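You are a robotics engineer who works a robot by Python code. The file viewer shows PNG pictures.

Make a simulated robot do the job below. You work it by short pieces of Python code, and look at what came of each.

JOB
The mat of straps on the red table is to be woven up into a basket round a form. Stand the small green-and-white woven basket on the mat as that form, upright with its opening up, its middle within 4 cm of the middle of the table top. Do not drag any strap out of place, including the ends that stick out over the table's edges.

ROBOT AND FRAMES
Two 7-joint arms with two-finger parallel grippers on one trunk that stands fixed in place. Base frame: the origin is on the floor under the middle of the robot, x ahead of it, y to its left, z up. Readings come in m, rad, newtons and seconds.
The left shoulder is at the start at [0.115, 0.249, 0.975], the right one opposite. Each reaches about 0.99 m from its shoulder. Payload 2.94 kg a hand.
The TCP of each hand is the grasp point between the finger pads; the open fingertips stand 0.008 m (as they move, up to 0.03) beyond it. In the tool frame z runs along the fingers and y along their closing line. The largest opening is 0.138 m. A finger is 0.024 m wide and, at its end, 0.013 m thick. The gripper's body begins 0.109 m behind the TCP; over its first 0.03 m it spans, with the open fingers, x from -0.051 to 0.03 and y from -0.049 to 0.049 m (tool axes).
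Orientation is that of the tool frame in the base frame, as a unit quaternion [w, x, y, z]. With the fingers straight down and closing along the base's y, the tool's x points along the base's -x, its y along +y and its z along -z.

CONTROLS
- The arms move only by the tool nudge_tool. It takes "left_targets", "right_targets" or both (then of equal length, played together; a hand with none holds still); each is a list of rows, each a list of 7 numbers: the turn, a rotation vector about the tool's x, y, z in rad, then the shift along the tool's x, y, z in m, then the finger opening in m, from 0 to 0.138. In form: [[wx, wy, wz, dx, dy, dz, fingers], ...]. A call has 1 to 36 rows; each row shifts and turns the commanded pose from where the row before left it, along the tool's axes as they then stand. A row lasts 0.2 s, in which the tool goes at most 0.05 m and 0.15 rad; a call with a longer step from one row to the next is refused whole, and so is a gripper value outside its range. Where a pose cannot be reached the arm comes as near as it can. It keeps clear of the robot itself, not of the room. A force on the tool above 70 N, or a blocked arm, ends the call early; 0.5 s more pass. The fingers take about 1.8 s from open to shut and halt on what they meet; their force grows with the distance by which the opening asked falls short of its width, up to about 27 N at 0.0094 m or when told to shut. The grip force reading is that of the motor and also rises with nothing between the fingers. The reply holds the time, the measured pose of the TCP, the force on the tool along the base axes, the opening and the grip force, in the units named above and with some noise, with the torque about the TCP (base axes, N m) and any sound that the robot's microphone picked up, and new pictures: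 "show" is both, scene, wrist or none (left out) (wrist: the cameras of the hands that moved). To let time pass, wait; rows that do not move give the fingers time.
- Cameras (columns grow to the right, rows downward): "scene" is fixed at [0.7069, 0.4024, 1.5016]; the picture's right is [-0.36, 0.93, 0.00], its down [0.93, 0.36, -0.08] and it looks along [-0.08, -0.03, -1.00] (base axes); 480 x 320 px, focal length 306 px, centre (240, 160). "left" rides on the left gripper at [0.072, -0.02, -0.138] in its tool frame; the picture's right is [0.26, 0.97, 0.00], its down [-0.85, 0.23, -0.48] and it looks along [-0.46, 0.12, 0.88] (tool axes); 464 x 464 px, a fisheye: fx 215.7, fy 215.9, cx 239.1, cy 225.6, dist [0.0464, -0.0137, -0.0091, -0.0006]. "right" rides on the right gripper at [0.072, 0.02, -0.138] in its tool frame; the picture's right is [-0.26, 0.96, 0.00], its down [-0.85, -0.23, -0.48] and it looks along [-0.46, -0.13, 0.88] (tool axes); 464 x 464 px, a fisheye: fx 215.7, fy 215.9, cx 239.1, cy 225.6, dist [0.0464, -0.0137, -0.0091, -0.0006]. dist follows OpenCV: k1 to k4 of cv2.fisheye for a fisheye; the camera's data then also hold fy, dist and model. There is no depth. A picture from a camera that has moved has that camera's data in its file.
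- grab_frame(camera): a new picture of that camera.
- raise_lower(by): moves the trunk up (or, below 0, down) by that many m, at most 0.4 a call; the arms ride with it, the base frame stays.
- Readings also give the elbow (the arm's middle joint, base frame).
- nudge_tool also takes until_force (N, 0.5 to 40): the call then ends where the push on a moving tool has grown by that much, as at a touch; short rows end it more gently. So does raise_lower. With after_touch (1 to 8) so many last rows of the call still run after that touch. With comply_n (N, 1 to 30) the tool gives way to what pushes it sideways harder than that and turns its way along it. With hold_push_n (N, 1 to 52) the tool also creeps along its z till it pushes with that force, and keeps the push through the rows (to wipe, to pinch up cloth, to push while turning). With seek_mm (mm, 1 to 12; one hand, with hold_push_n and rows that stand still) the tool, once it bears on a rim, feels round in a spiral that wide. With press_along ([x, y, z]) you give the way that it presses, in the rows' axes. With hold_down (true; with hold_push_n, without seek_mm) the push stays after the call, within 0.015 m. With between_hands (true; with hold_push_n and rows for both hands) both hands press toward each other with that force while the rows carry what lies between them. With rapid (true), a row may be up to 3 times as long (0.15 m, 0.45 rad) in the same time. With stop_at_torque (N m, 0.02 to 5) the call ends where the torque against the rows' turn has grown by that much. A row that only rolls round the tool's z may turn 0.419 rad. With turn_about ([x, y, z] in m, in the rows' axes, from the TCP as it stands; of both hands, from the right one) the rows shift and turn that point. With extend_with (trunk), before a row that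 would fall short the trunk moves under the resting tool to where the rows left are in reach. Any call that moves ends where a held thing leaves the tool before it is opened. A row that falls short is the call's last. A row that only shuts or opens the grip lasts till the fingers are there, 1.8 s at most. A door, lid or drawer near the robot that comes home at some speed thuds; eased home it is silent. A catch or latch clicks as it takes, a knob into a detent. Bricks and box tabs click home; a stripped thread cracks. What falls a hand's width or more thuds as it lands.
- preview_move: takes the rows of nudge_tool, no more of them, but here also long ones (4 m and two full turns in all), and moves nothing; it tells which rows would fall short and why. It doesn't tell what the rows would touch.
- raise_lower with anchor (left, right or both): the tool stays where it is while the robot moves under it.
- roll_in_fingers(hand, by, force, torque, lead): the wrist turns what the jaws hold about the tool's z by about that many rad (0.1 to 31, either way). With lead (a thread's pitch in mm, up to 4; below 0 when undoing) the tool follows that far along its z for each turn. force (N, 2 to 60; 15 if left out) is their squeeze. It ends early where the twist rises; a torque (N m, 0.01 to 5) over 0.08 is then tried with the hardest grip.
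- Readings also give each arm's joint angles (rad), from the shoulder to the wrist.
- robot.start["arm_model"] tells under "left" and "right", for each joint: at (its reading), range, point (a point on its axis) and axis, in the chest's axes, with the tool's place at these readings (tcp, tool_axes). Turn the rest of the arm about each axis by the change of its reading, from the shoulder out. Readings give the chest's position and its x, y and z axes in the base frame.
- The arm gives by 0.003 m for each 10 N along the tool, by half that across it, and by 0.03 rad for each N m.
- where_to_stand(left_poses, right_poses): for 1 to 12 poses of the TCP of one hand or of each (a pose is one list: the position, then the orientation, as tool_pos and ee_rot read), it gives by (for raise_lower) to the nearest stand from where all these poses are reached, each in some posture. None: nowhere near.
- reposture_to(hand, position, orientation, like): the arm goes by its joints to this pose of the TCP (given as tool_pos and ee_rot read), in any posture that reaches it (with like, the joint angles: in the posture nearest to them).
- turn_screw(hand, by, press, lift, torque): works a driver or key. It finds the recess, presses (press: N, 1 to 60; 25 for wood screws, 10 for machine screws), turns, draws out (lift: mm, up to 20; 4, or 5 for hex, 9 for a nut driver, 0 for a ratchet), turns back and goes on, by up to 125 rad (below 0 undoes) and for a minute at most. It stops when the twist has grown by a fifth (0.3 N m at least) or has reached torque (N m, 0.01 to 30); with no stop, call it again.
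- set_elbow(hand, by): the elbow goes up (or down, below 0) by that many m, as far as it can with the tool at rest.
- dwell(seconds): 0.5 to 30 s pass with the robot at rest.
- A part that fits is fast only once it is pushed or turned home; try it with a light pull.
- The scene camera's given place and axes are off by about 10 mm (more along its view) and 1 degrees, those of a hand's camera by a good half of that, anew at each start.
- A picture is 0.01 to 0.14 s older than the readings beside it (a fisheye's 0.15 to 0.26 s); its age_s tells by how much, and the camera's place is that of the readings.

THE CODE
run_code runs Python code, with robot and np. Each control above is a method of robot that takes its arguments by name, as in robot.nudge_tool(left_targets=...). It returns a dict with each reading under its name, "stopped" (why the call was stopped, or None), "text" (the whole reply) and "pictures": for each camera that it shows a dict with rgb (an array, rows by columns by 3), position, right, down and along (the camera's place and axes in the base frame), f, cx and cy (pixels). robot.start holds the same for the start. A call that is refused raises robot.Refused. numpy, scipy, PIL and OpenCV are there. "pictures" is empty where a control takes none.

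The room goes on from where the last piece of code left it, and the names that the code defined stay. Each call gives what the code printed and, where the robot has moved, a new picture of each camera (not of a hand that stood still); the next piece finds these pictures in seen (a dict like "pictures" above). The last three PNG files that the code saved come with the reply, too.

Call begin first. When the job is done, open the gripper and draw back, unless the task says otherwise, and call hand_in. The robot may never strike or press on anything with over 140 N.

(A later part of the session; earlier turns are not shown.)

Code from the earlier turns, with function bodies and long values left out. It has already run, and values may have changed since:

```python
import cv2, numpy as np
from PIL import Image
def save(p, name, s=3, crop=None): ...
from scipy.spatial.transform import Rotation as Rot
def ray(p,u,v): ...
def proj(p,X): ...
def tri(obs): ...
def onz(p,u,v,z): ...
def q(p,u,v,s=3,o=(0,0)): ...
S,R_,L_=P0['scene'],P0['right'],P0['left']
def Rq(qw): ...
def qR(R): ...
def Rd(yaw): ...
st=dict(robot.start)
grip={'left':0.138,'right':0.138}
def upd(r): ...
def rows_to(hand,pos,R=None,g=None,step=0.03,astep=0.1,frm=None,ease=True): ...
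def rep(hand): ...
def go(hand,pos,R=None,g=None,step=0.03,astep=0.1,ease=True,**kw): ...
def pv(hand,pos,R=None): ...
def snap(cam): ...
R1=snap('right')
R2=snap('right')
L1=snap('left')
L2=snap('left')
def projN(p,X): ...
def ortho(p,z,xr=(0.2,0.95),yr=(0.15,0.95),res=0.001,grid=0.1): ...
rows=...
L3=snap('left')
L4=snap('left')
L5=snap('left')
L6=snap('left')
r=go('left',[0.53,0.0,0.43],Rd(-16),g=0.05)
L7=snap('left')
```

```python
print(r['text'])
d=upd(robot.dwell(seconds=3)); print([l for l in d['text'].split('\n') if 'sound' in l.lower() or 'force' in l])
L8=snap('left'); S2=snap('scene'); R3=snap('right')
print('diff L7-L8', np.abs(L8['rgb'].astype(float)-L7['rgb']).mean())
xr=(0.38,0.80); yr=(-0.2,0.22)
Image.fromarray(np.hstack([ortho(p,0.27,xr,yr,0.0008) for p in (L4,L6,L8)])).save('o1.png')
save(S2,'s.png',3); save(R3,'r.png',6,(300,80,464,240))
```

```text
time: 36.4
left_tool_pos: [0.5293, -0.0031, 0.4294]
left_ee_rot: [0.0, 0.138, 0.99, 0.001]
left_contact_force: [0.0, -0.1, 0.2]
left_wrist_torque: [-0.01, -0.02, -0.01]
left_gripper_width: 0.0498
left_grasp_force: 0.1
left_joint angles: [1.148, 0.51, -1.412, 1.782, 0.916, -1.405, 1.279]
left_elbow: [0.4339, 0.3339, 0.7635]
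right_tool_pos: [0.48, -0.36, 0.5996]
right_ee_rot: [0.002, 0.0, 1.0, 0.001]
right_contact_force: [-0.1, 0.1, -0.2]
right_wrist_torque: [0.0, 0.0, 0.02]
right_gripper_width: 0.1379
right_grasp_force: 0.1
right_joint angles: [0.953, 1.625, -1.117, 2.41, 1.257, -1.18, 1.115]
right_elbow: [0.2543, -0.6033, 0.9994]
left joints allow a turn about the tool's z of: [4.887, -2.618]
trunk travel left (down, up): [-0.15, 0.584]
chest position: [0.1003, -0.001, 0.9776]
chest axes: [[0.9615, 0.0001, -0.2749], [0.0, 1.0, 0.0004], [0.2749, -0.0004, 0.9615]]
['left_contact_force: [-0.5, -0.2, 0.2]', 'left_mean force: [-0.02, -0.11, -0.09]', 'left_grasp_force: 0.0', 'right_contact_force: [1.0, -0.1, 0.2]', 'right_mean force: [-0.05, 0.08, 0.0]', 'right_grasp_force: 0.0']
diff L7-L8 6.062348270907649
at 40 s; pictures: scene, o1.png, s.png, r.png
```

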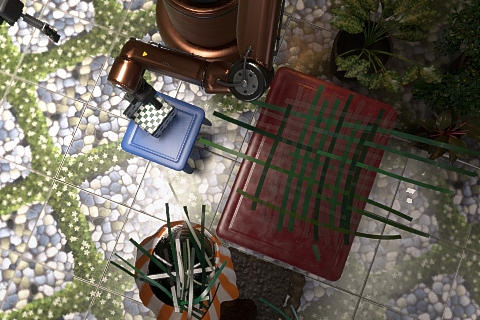

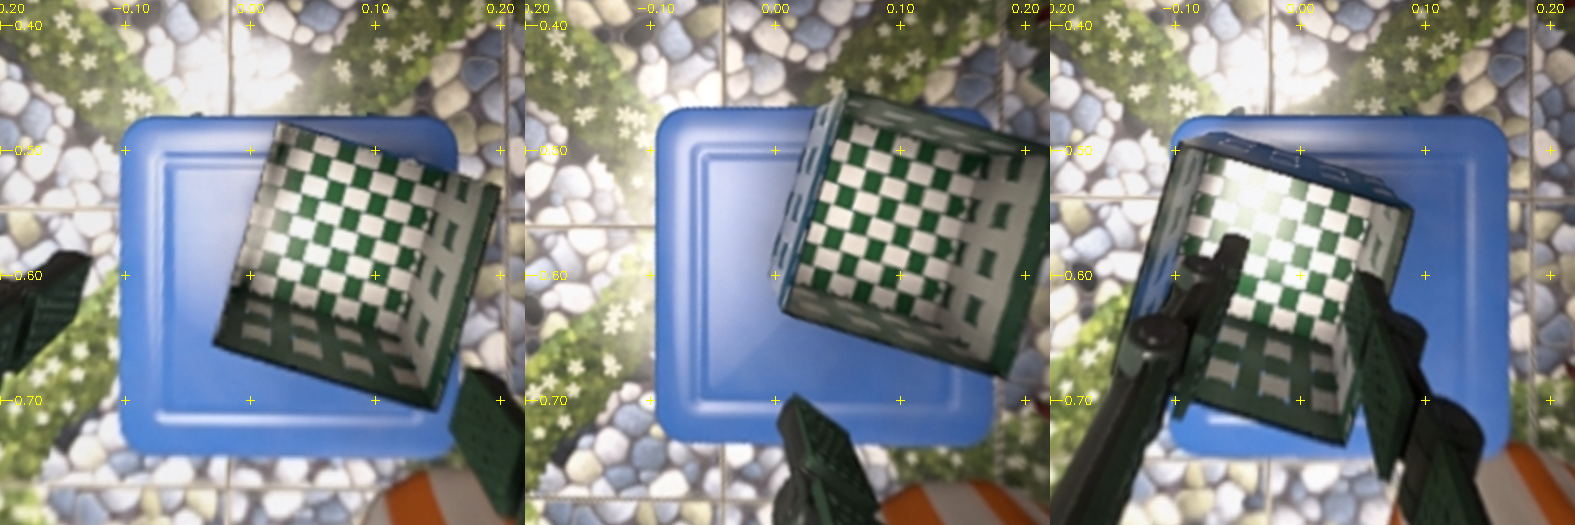

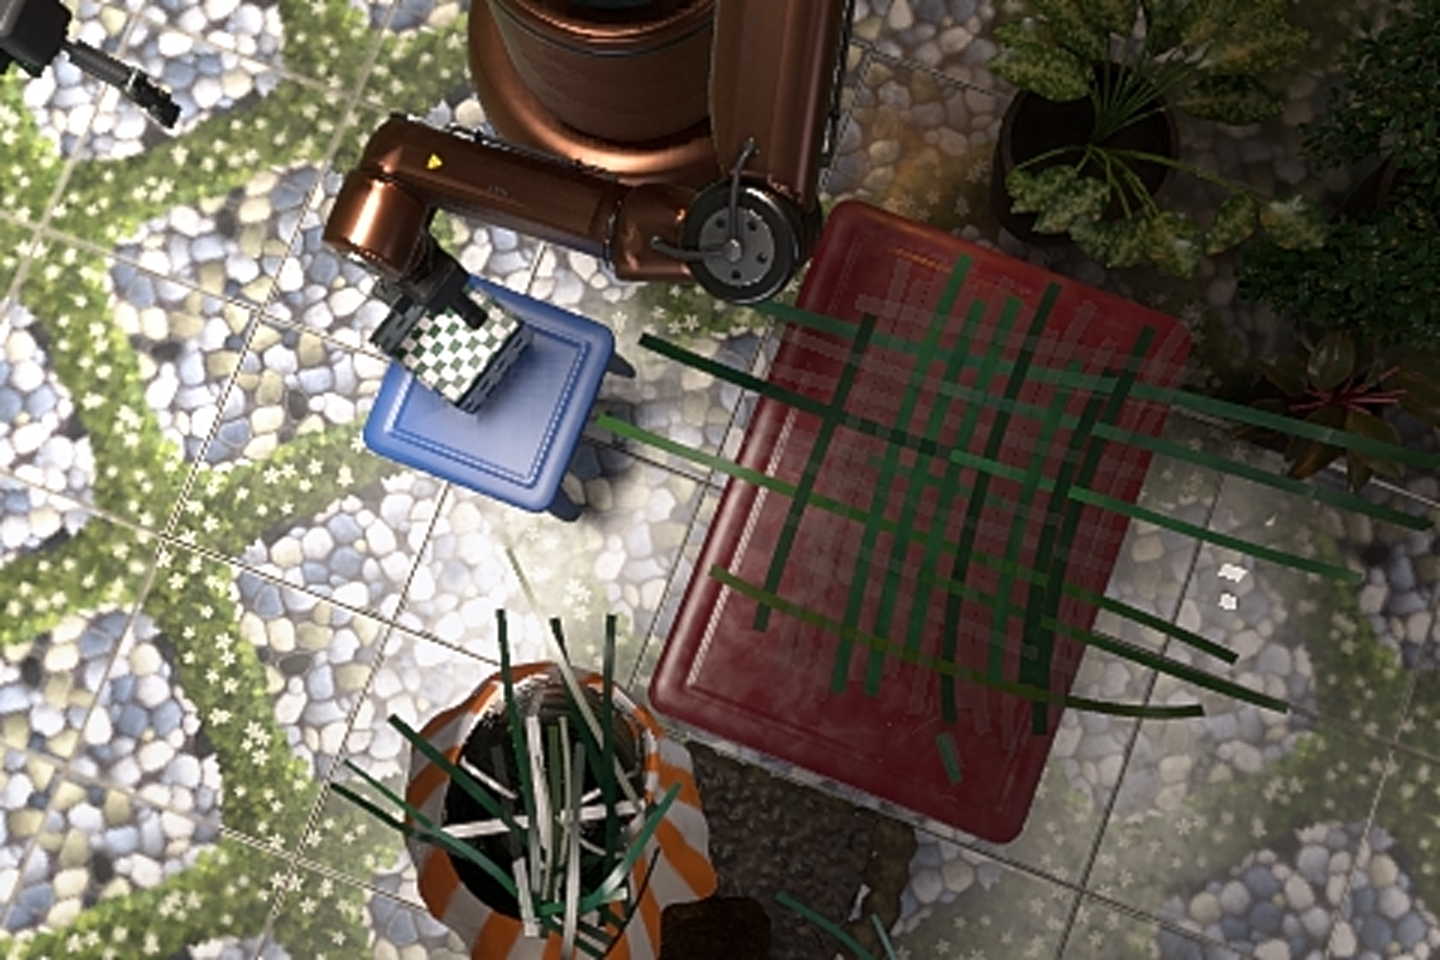

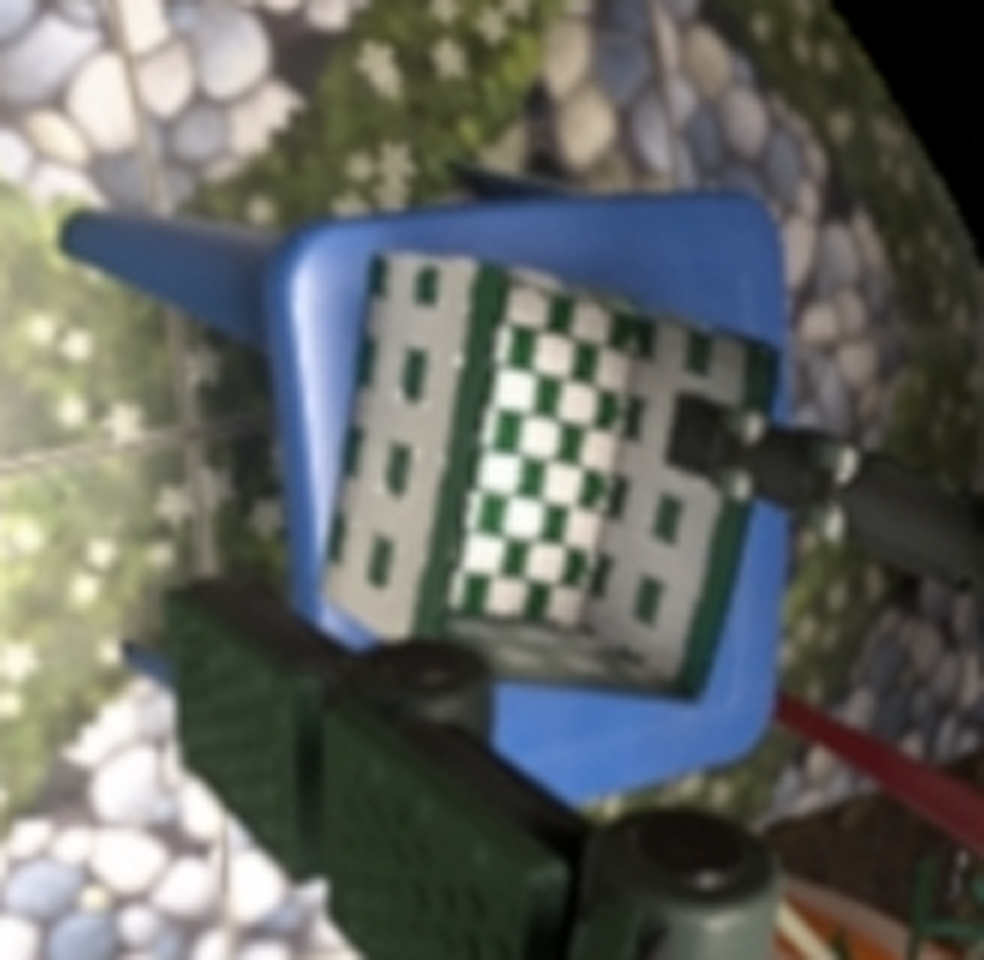

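```python
from scipy.optimize import least_squares
V={'L0':L_,'L1':L1,'L2':L2,'L3':L3,'L4':L4,'L5':L5,'L6':L6,'L8':L8,'R0':R_,'R1':R1,'R2':R2,'R3':R3,'S0':S,'S2':S2}
xr=(0.0,1.3); yr=(-0.8,0.7); res=0.002
sift=cv2.SIFT_create(4000); F={}
for k,p in V.items():
    im=cv2.cvtColor(ortho(p,0,xr,yr,res,grid=0),cv2.COLOR_RGB2GRAY)
    kp,de=sift.detectAndCompute(im,None)
    F[k]=(np.array([[xr[0]+a.pt[1]*res,yr[0]+a.pt[0]*res,0] for a in kp]),de)
M=[];ks=list(V)
bf=cv2.BFMatcher()
for i,a in enumerate(ks):
    for b in ks[i+1:]:
        if a[0]==b[0]=='S': continue
        m=[x for x,y in bf.knnMatch(F[a][1],F[b][1],k=2) if x.distance<0.7*y.distance]
        A=F[a][0][[x.queryIdx for x in m]];B=F[b][0][[x.trainIdx for x in m]]
        ok=np.linalg.norm(A-B,axis=1)<0.05
        if ok.sum()>10: M.append((a,b,A[ok][:150],B[ok][:150]))
print(len(M),sum(len(m[2]) for m in M))
def corr(p,x):
    Rc=np.stack([p['right'],p['down'],p['along']],1)
    R2_=Rc@Rot.from_rotvec(x[:3]).as_matrix()
    o=dict(p); o['position']=np.array(p['position'])+Rc@x[3:6]; o['right'],o['down'],o['along']=R2_.T
    return o
def floorpt(p,x,A):
    Rc=np.stack([p['right'],p['down'],p['along']],1)
    d=(A-p['position'])@np.linalg.inv(Rc).T@(Rc@Rot.from_rotvec(x[:3]).as_matrix()).T
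    o=np.array(p['position'])+Rc@x[3:6]
    return o+d*(-o[2]/d[:,2:3])
idx={'L':slice(0,6),'R':slice(6,12),'S':slice(12,18)}
rim={'A':{'L4':(725,380),'L5':(542,512),'L6':(897,503),'L3':(729,371),'L2':(297,246),'R0':(695,330),'R1':(622,260),'R2':(992,325),'S0':(503,276)},
'B':{'L4':(1041,489),'L5':(744,214),'L6':(888,783),'L3':(913,429),'R0':(893,340),'R1':(943,277),'R2':(1243,378)},
'C':{'L4':(918,760),'L5':(1022,442),'L6':(611,800),'L3':(851,602),'L2':(364,461),'R0':(880,527),'R1':(914,572)},
'D':{'L4':(641,690),'L5':(813,689),'L6':(559,526),'L3':(680,555),'L2':(243,397),'R0':(695,523),'R1':(628,563),'R2':(955,617),'S0':(438,362)}}
def resid(x):
    o=[((floorpt(V[a],x[idx[a[0]]],A)-floorpt(V[b],x[idx[b[0]]],B))[:,:2]/0.003).ravel() for a,b,A,B in M]
    for j,(n,ob) in enumerate(rim.items()):
        for k,uv in ob.items():
            o.append((proj(corr(V[k],x[idx[k[0]]]),x[18+3*j:21+3*j])-np.array(q(None,*uv)[1:]))/0.3)
    o.append(x[:18]/np.array([.01]*3+[.005]*3+[.01]*3+[.005]*3+[.017]*3+[.01]*3))
    return np.concatenate(o)
x0=np.concatenate([np.zeros(18),[.456,.02,.355,.495,.155,.355,.635,.118,.355,.594,-.019,.355]])
sol=least_squares(resid,x0,loss='soft_l1'); CX=sol.x
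print(np.median(np.abs(resid(x0))),np.median(np.abs(resid(CX))))
print(CX[:18].reshape(3,6).round(4)); print(CX[18:].reshape(4,3).round(4))
cL=lambda p:corr(p,CX[0:6]); cR=lambda p:corr(p,CX[6:12]); cS=lambda p:corr(p,CX[12:18])
zr=CX[18:].reshape(4,3)[:,2].mean()
Image.fromarray(np.hstack([ortho(cL(L_),0.497),ortho(cS(S2),0.497)])).save('o1.png')
Image.fromarray(np.hstack([ortho(p,zr,(0.42,0.72),(-0.17,0.13),0.0006,0.05) for p in (cL(L7),cL(L8),cR(R3))])).save('o2.png')
```

```text
90 9712
4.035395304361977 0.36076053499655336
[[ 0.011  -0.0097 -0.0047  0.0032 -0.004  -0.0107]
 [ 0.0006  0.0002 -0.0021  0.0026  0.0036  0.0052]
 [-0.0128  0.0081  0.0026  0.0001 -0.0142 -0.0138]]
[[ 0.4631  0.0212  0.3542]
 [ 0.5012  0.1549  0.3616]
 [ 0.6367  0.1166  0.3599]
 [ 0.5991 -0.0182  0.3524]]
at 40 s; pictures: o1.png, o2.png
```

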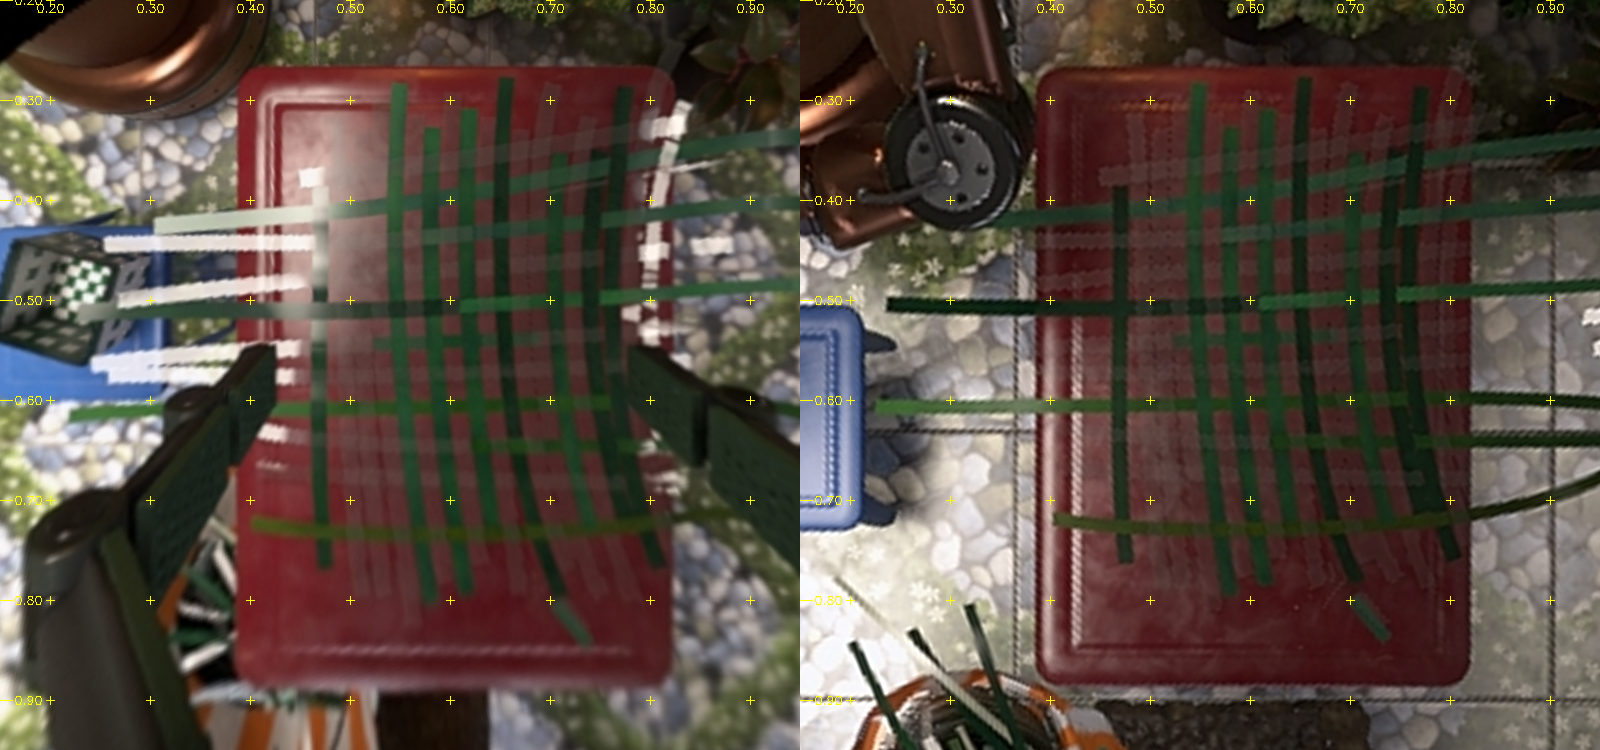

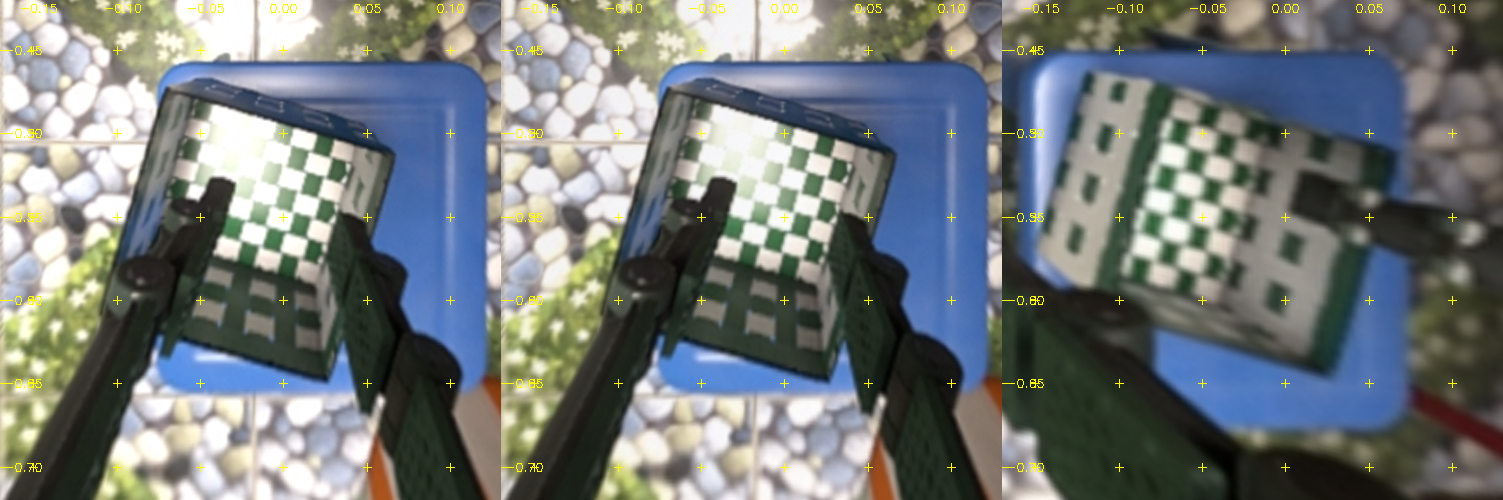

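```python
r=go('left',[0.540,-0.091,0.43],Rd(-16),g=0.05,step=0.02); upd(robot.dwell(seconds=1)); L9=snap('left'); R4=snap('right')
save(L9,'l1.png',3)
Image.fromarray(np.hstack([ortho(p,zr,(0.42,0.72),(-0.17,0.13),0.0006,0.05) for p in (cL(L8),cL(L9),cR(R4))])).save('o2.png')
```

```text
left pos [0.5397, -0.0884, 0.429] rot [-0.001, 0.138, 0.99, -0.002] F [0.3, -1.2, -0.1] T [0.0, 0.01, 0.0] w 0.0498 gf 0.0 elbow [0.4438, 0.2475, 0.7601] stopped None
at 44 s; pictures: scene, left, l1.png, o2.png
```

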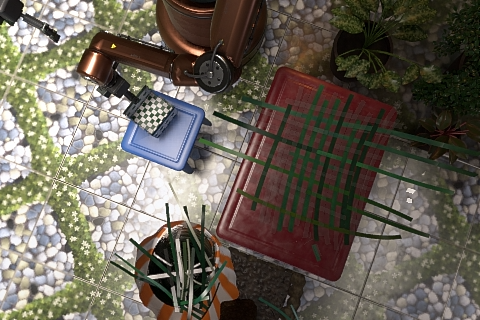

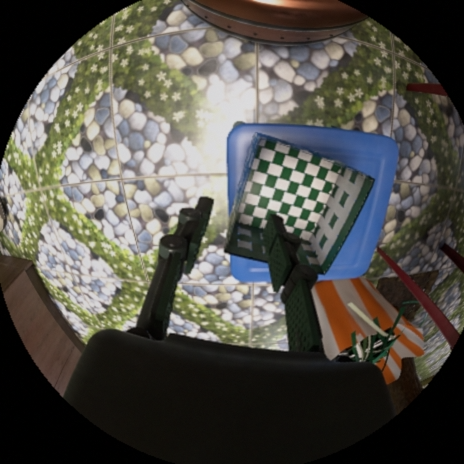

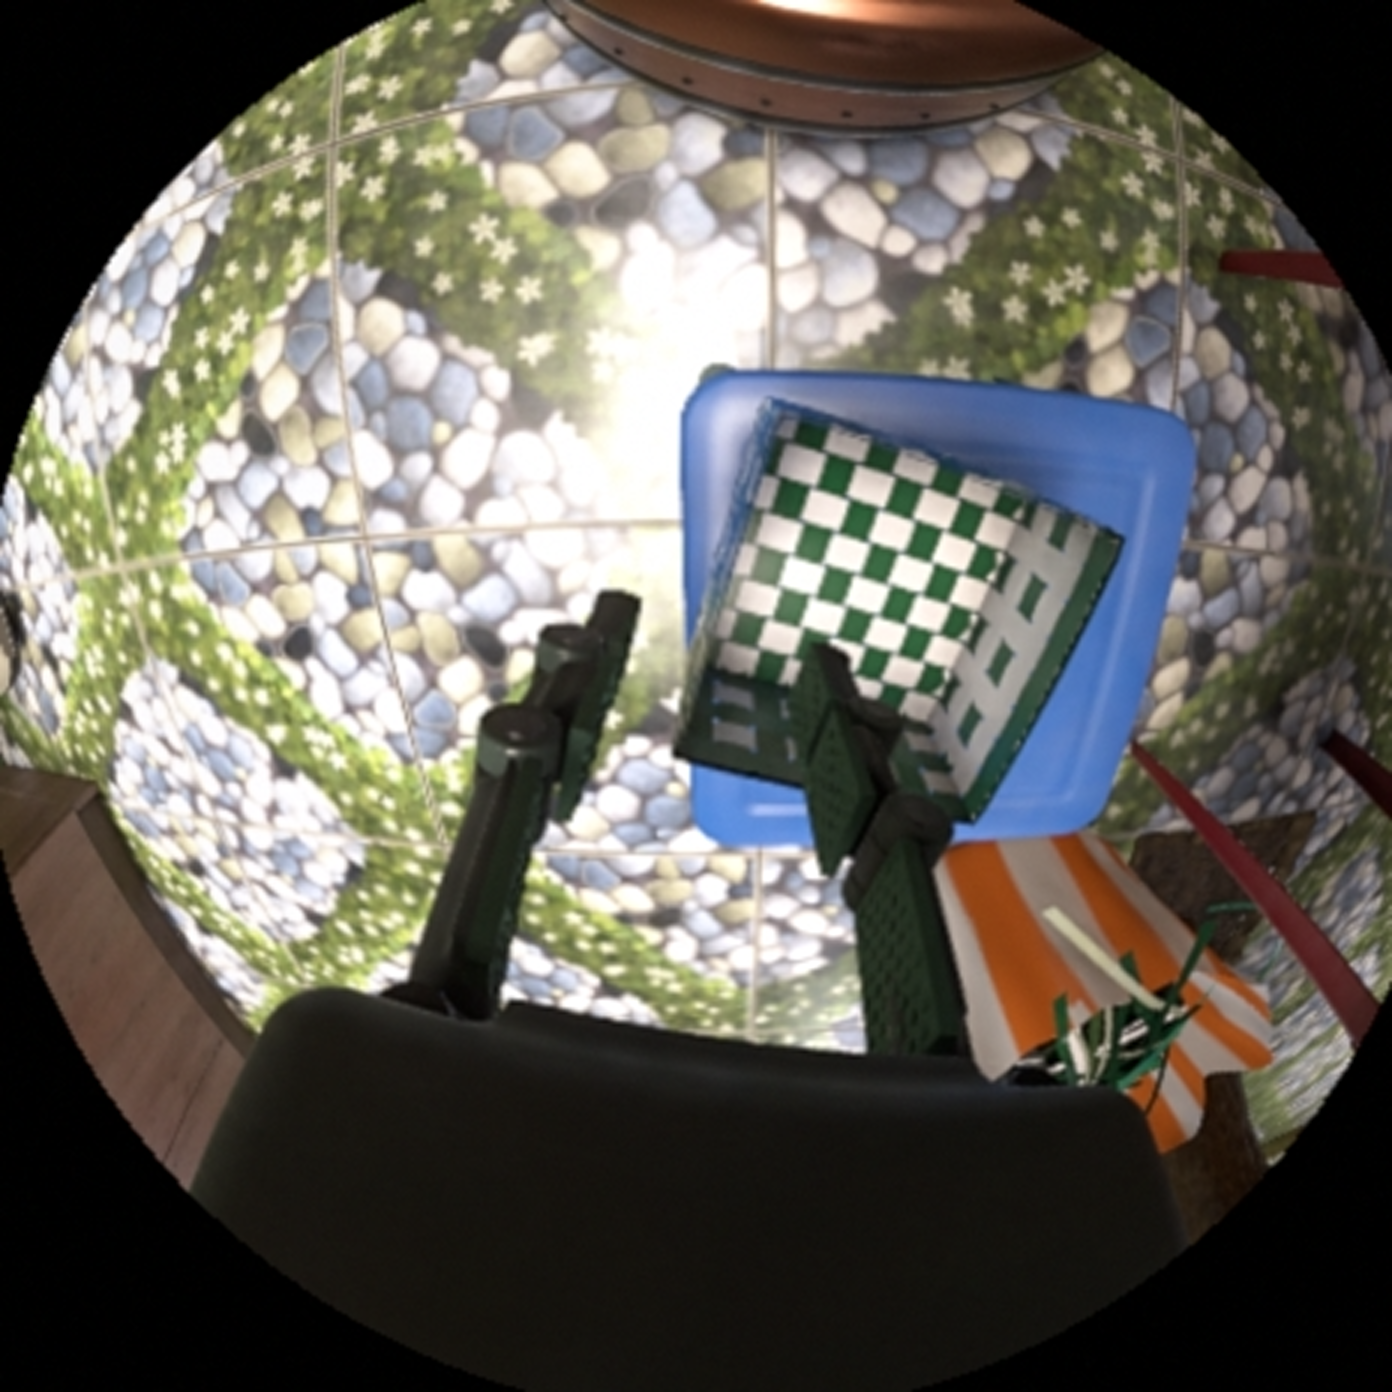

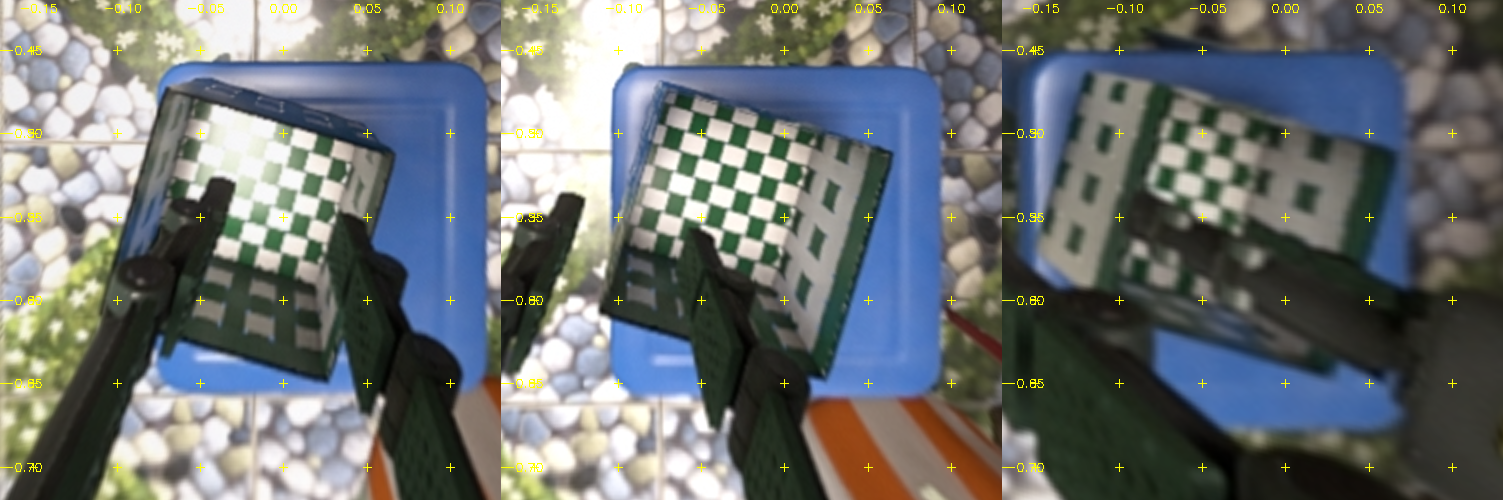

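```python
r=go('left',[0.540,-0.089,0.335],Rd(-16),g=0.05,step=0.01,until_force=3); upd(robot.dwell(seconds=0.5)); rep('left'); L10=snap('left'); R5=snap('right')
save(L10,'l1.png',3); save(R5,'r.png',6,(300,80,464,240))
```

```text
left pos [0.5402, -0.0885, 0.3373] rot [-0.001, 0.141, 0.99, 0.0] F [-0.7, -0.3, -0.7] T [0.0, 0.03, 0.03] w 0.0498 gf 0.0 elbow [0.4169, 0.2185, 0.7251] stopped None
left pos [0.5401, -0.0886, 0.3371] rot [-0.001, 0.141, 0.99, 0.0] F [-0.4, -0.7, -0.8] T [-0.02, 0.01, 0.01] w 0.0498 gf 0.1 elbow [0.4169, 0.2185, 0.7251] stopped None
at 48 s; pictures: scene, left, l1.png, r.png
```

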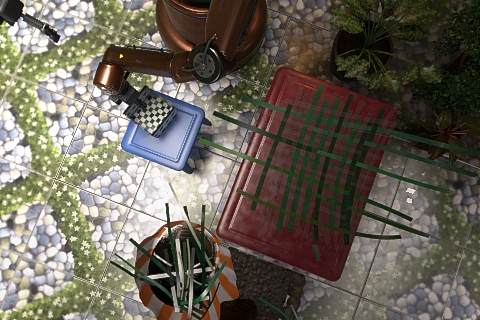

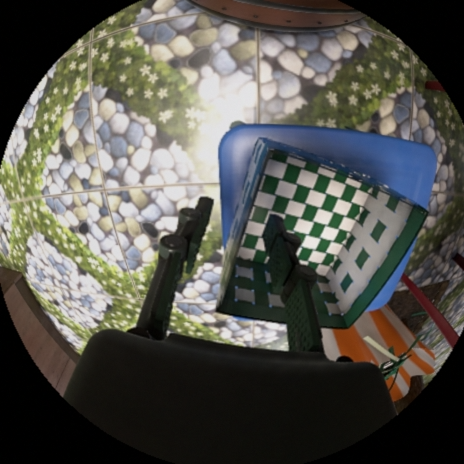

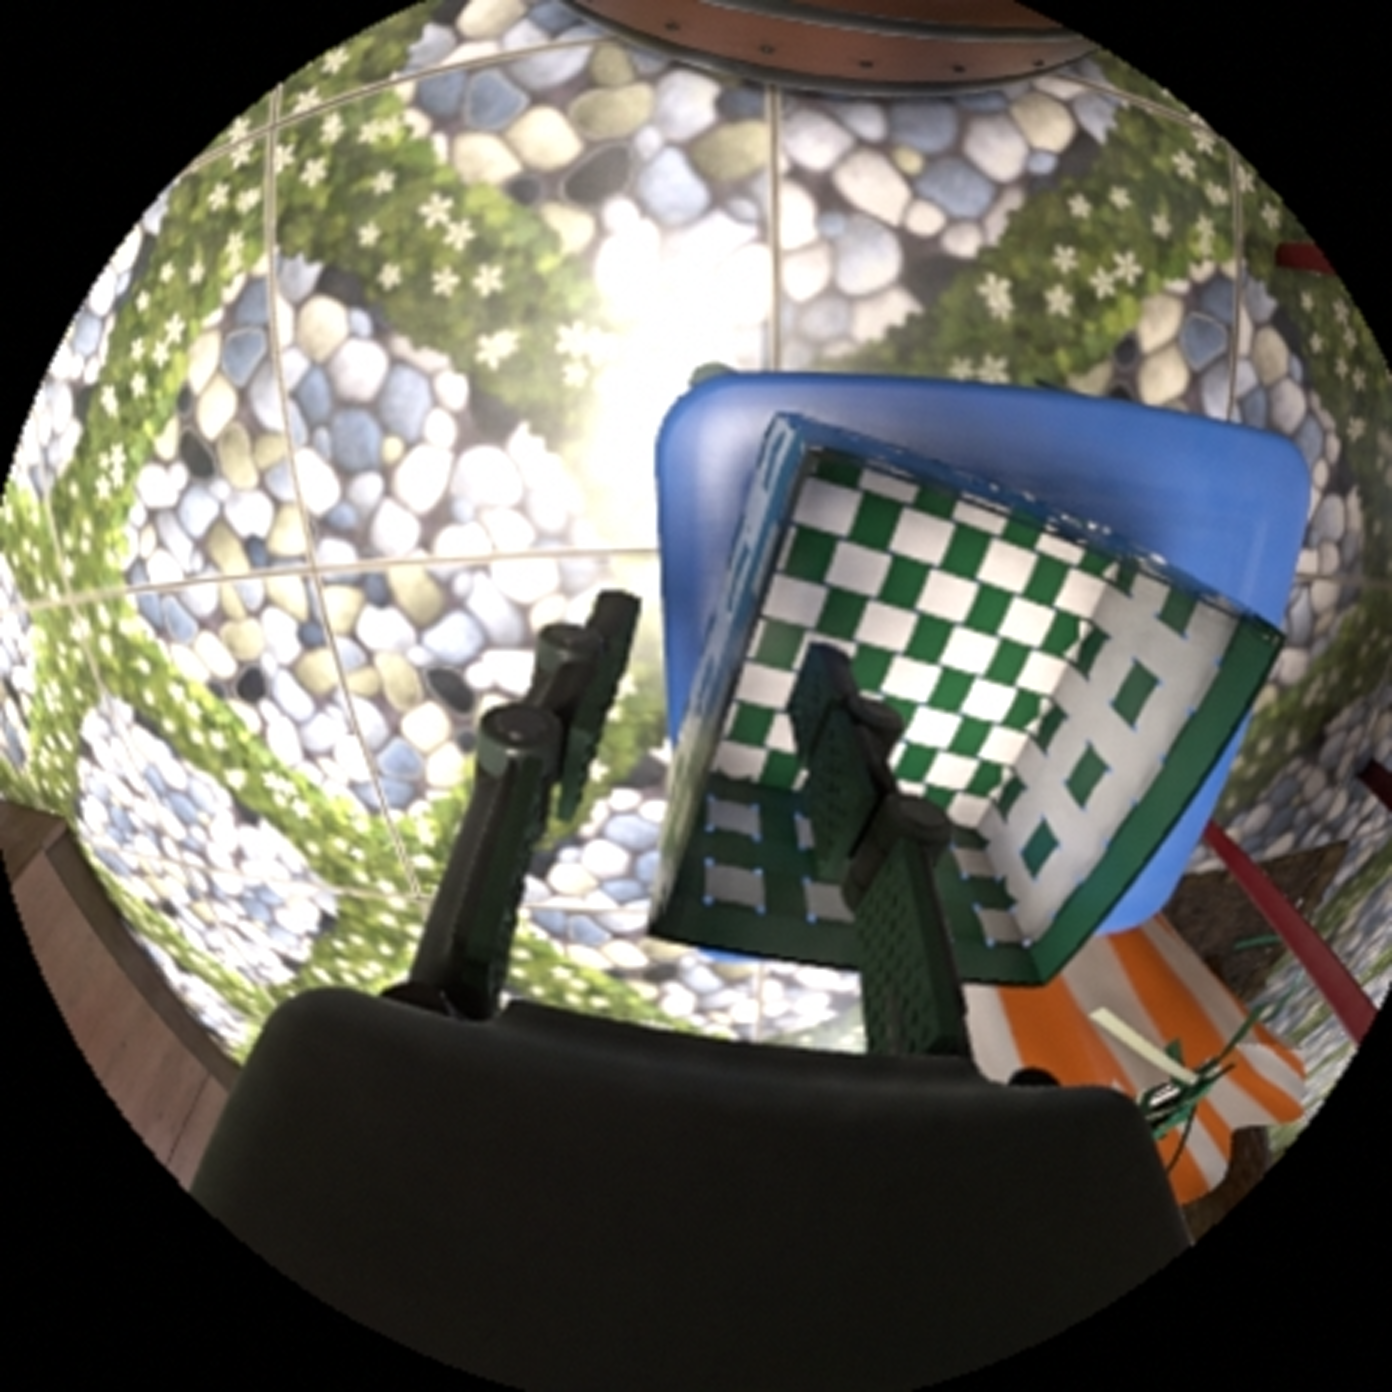

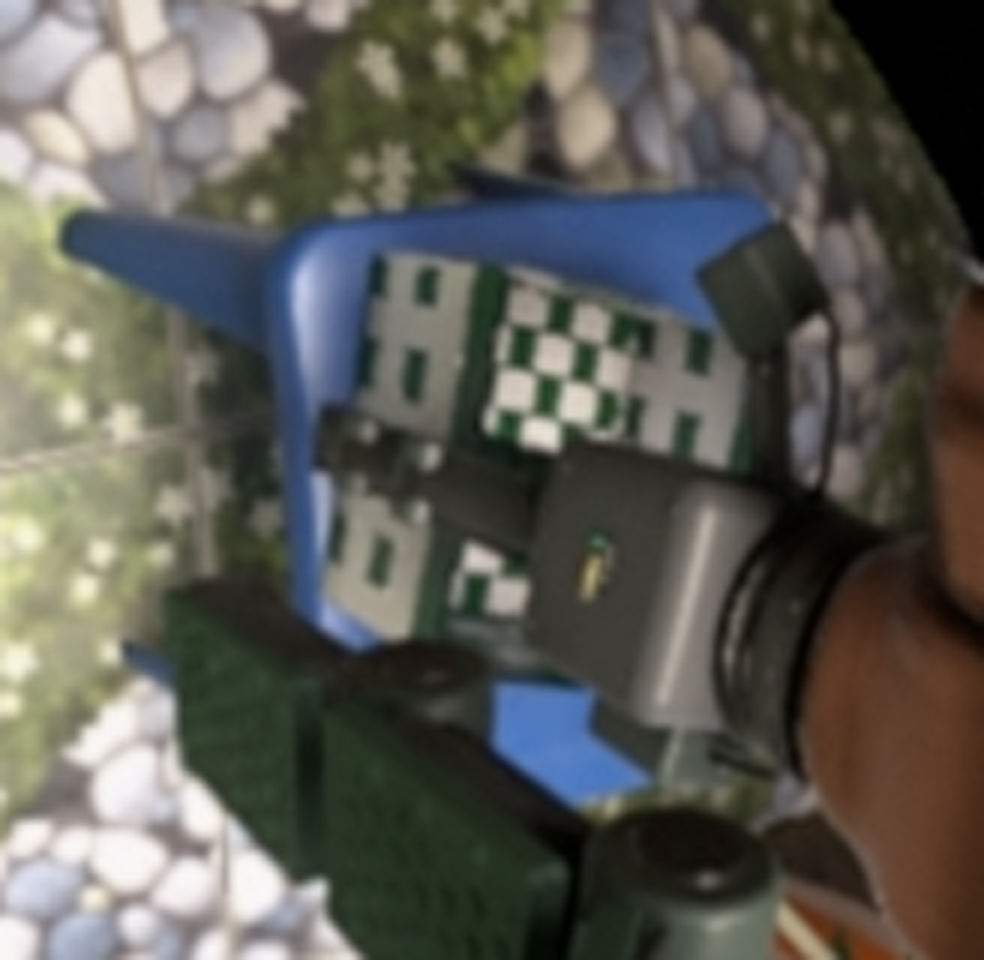

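```python
rows=[[0,0,0,0,0.002,0.002,0.04]]+[[0,0,0,0,0,0,g] for g in (0.03,0.022,0.015,0.01,0.005,0.0,0.0,0.0)]
r=upd(robot.nudge_tool(left_targets=rows)); grip['left']=0.0; rep('left')
L11=snap('left')
p=np.array(st['left_tool_pos']); pg=p.copy()
r=go('left',p+[0,0,0.04],step=0.008); d=upd(robot.dwell(seconds=1)); print(d['left_mean force']); rep('left')
L12=snap('left'); R6=snap('right')
save(L11,'l1.png',2);save(L12,'l2.png',2); save(R6,'r.png',6,(300,80,464,240))
```

```text
left pos [0.54, -0.0875, 0.3362] rot [0.0, 0.141, 0.99, -0.003] F [0.2, 0.3, -0.6] T [0.05, 0.02, 0.0] w 0.0037 gf 24.7 elbow [0.4156, 0.2226, 0.7258] stopped None
left pos [0.5396, -0.0873, 0.3733] rot [-0.001, 0.141, 0.99, 0.0] F [-0.3, -0.1, -0.3] T [0.0, 0.01, -0.02] w 0.0037 gf 24.6 elbow [0.4317, 0.2369, 0.7405] stopped None
[-0.07, 0.16, -0.54]
left pos [0.5394, -0.0872, 0.3733] rot [-0.002, 0.141, 0.99, 0.0] F [1.1, 0.3, 0.1] T [-0.04, -0.03, 0.0] w 0.0037 gf 24.7 elbow [0.4306, 0.2362, 0.7386] stopped None
at 55 s; pictures: scene, left, l1.png, l2.png, r.png
```

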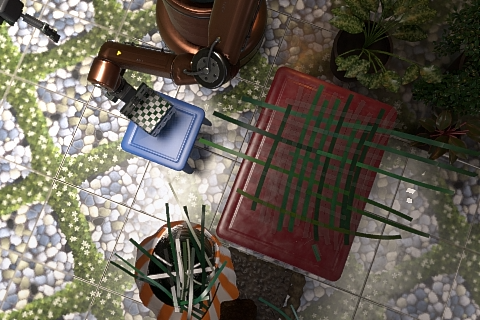

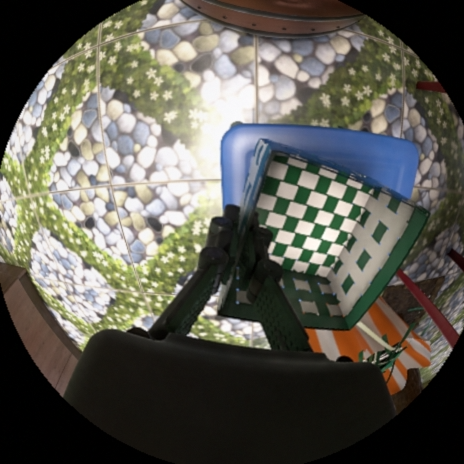

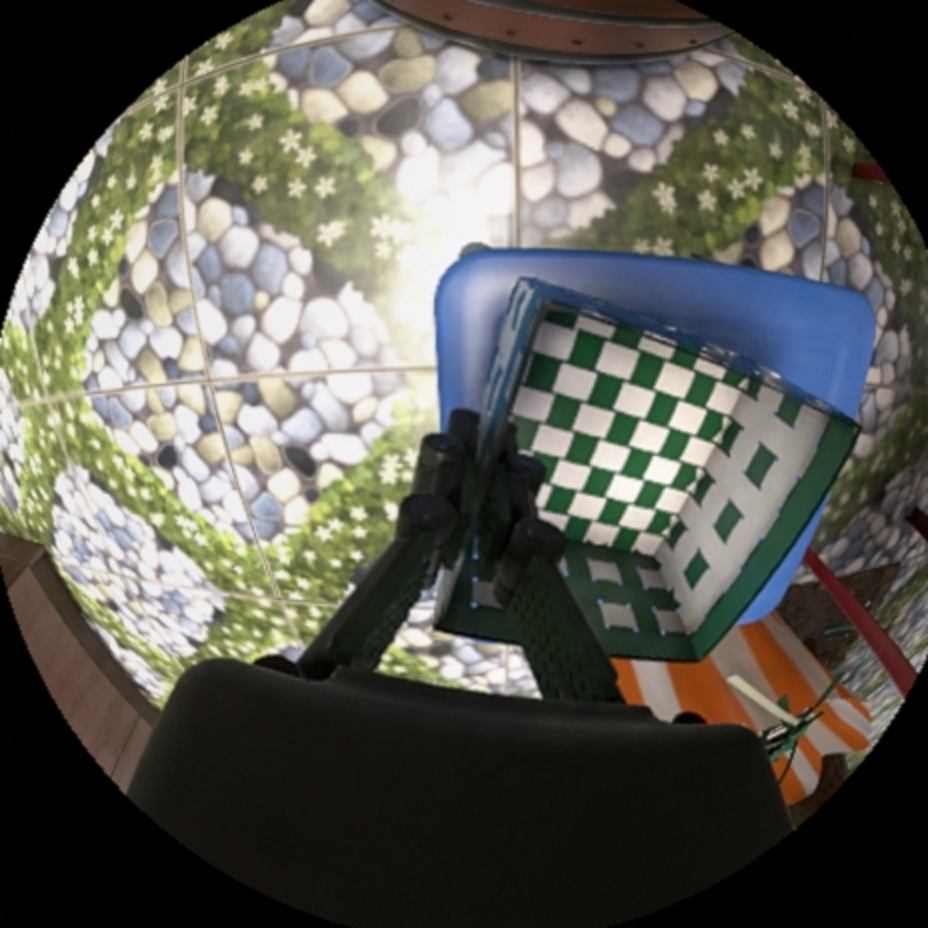

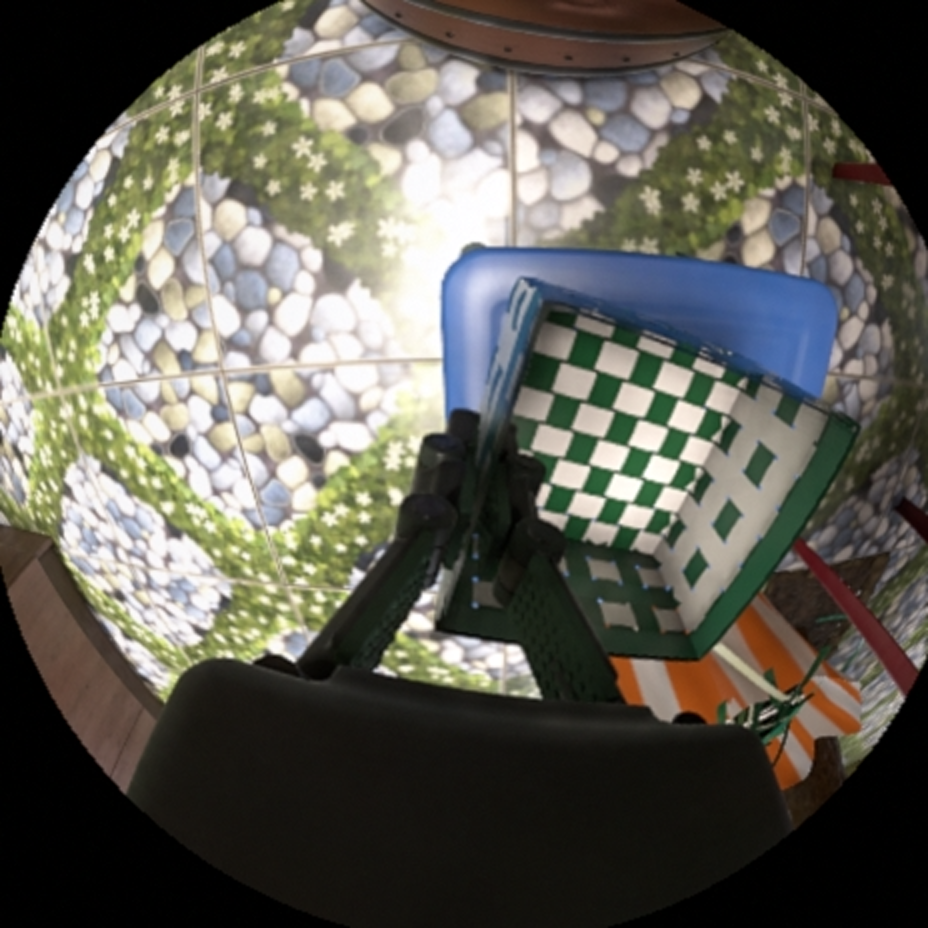

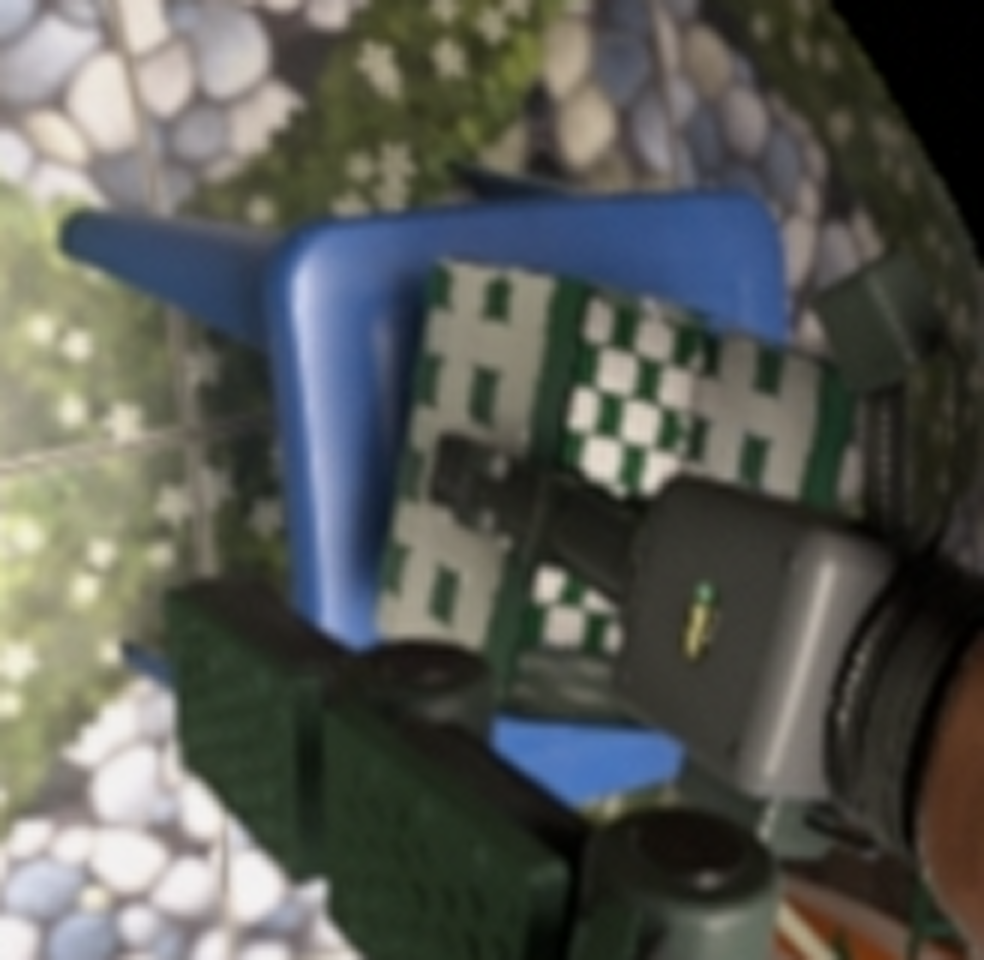

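```python
a=np.array([0.54,-0.08,0.68]); b=np.array([0.576,0.535,0.68]); c=np.array([0.576,0.535,0.555])
rows=rows_to('left',a,Rd(-16),step=0.05,ease=False)+rows_to('left',b,Rd(0),step=0.05,ease=False,frm=(a,Rd(-16)))+rows_to('left',c,Rd(0),step=0.05,ease=False,frm=(b,Rd(0)))
t=robot.preview_move(left_targets=rows)['text']; print(t)
if 'every row is in reach' in t:
    r=go('left',a,Rd(-16),step=0.02); print(st['left_joint angles'])
```

```text
every row is in reach
left pos [0.5374, -0.0815, 0.679] rot [0.002, 0.141, 0.99, 0.001] F [0.5, 0.8, -0.5] T [-0.05, -0.04, 0.01] w 0.0037 gf 24.6 elbow [0.5057, 0.2767, 0.8859] stopped None
[1.517, 0.457, -1.152, 1.96, 1.332, -1.735, 1.475]
at 60 s; pictures: scene, left
```

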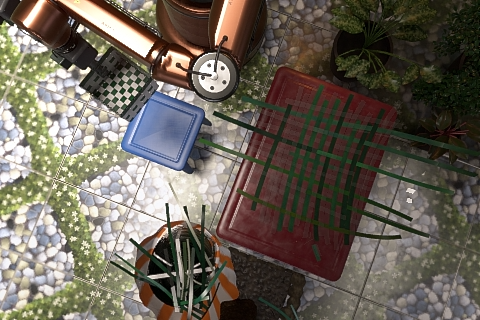

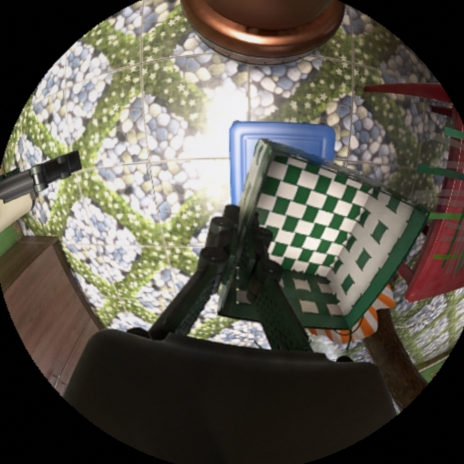

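```python
r=go('left',b,Rd(0),step=0.022); d=upd(robot.dwell(seconds=1)); print(d['left_mean force']); rep('left'); print(st['left_joint angles'])
L13=snap('left'); S3=snap('scene')
save(L13,'l1.png',3); save(S3,'s.png',5,(200,40,440,300))
```

```text
left pos [0.5768, 0.5383, 0.6782] rot [-0.002, -0.002, 1.0, 0.002] F [-0.4, -0.5, -1.2] T [0.0, -0.06, 0.01] w 0.0037 gf 25.0 elbow [0.2339, 0.6049, 1.026] stopped None
[-0.01, 0.17, -0.41]
left pos [0.5767, 0.5381, 0.678] rot [-0.002, -0.002, 1.0, 0.002] F [-0.2, -0.1, -1.2] T [-0.02, 0.0, 0.01] w 0.0037 gf 24.4 elbow [0.2339, 0.6049, 1.026] stopped None
[0.913, 1.696, -0.838, 1.892, 1.637, -1.309, 0.487]
at 68 s; pictures: scene, left, l1.png, s.png
```

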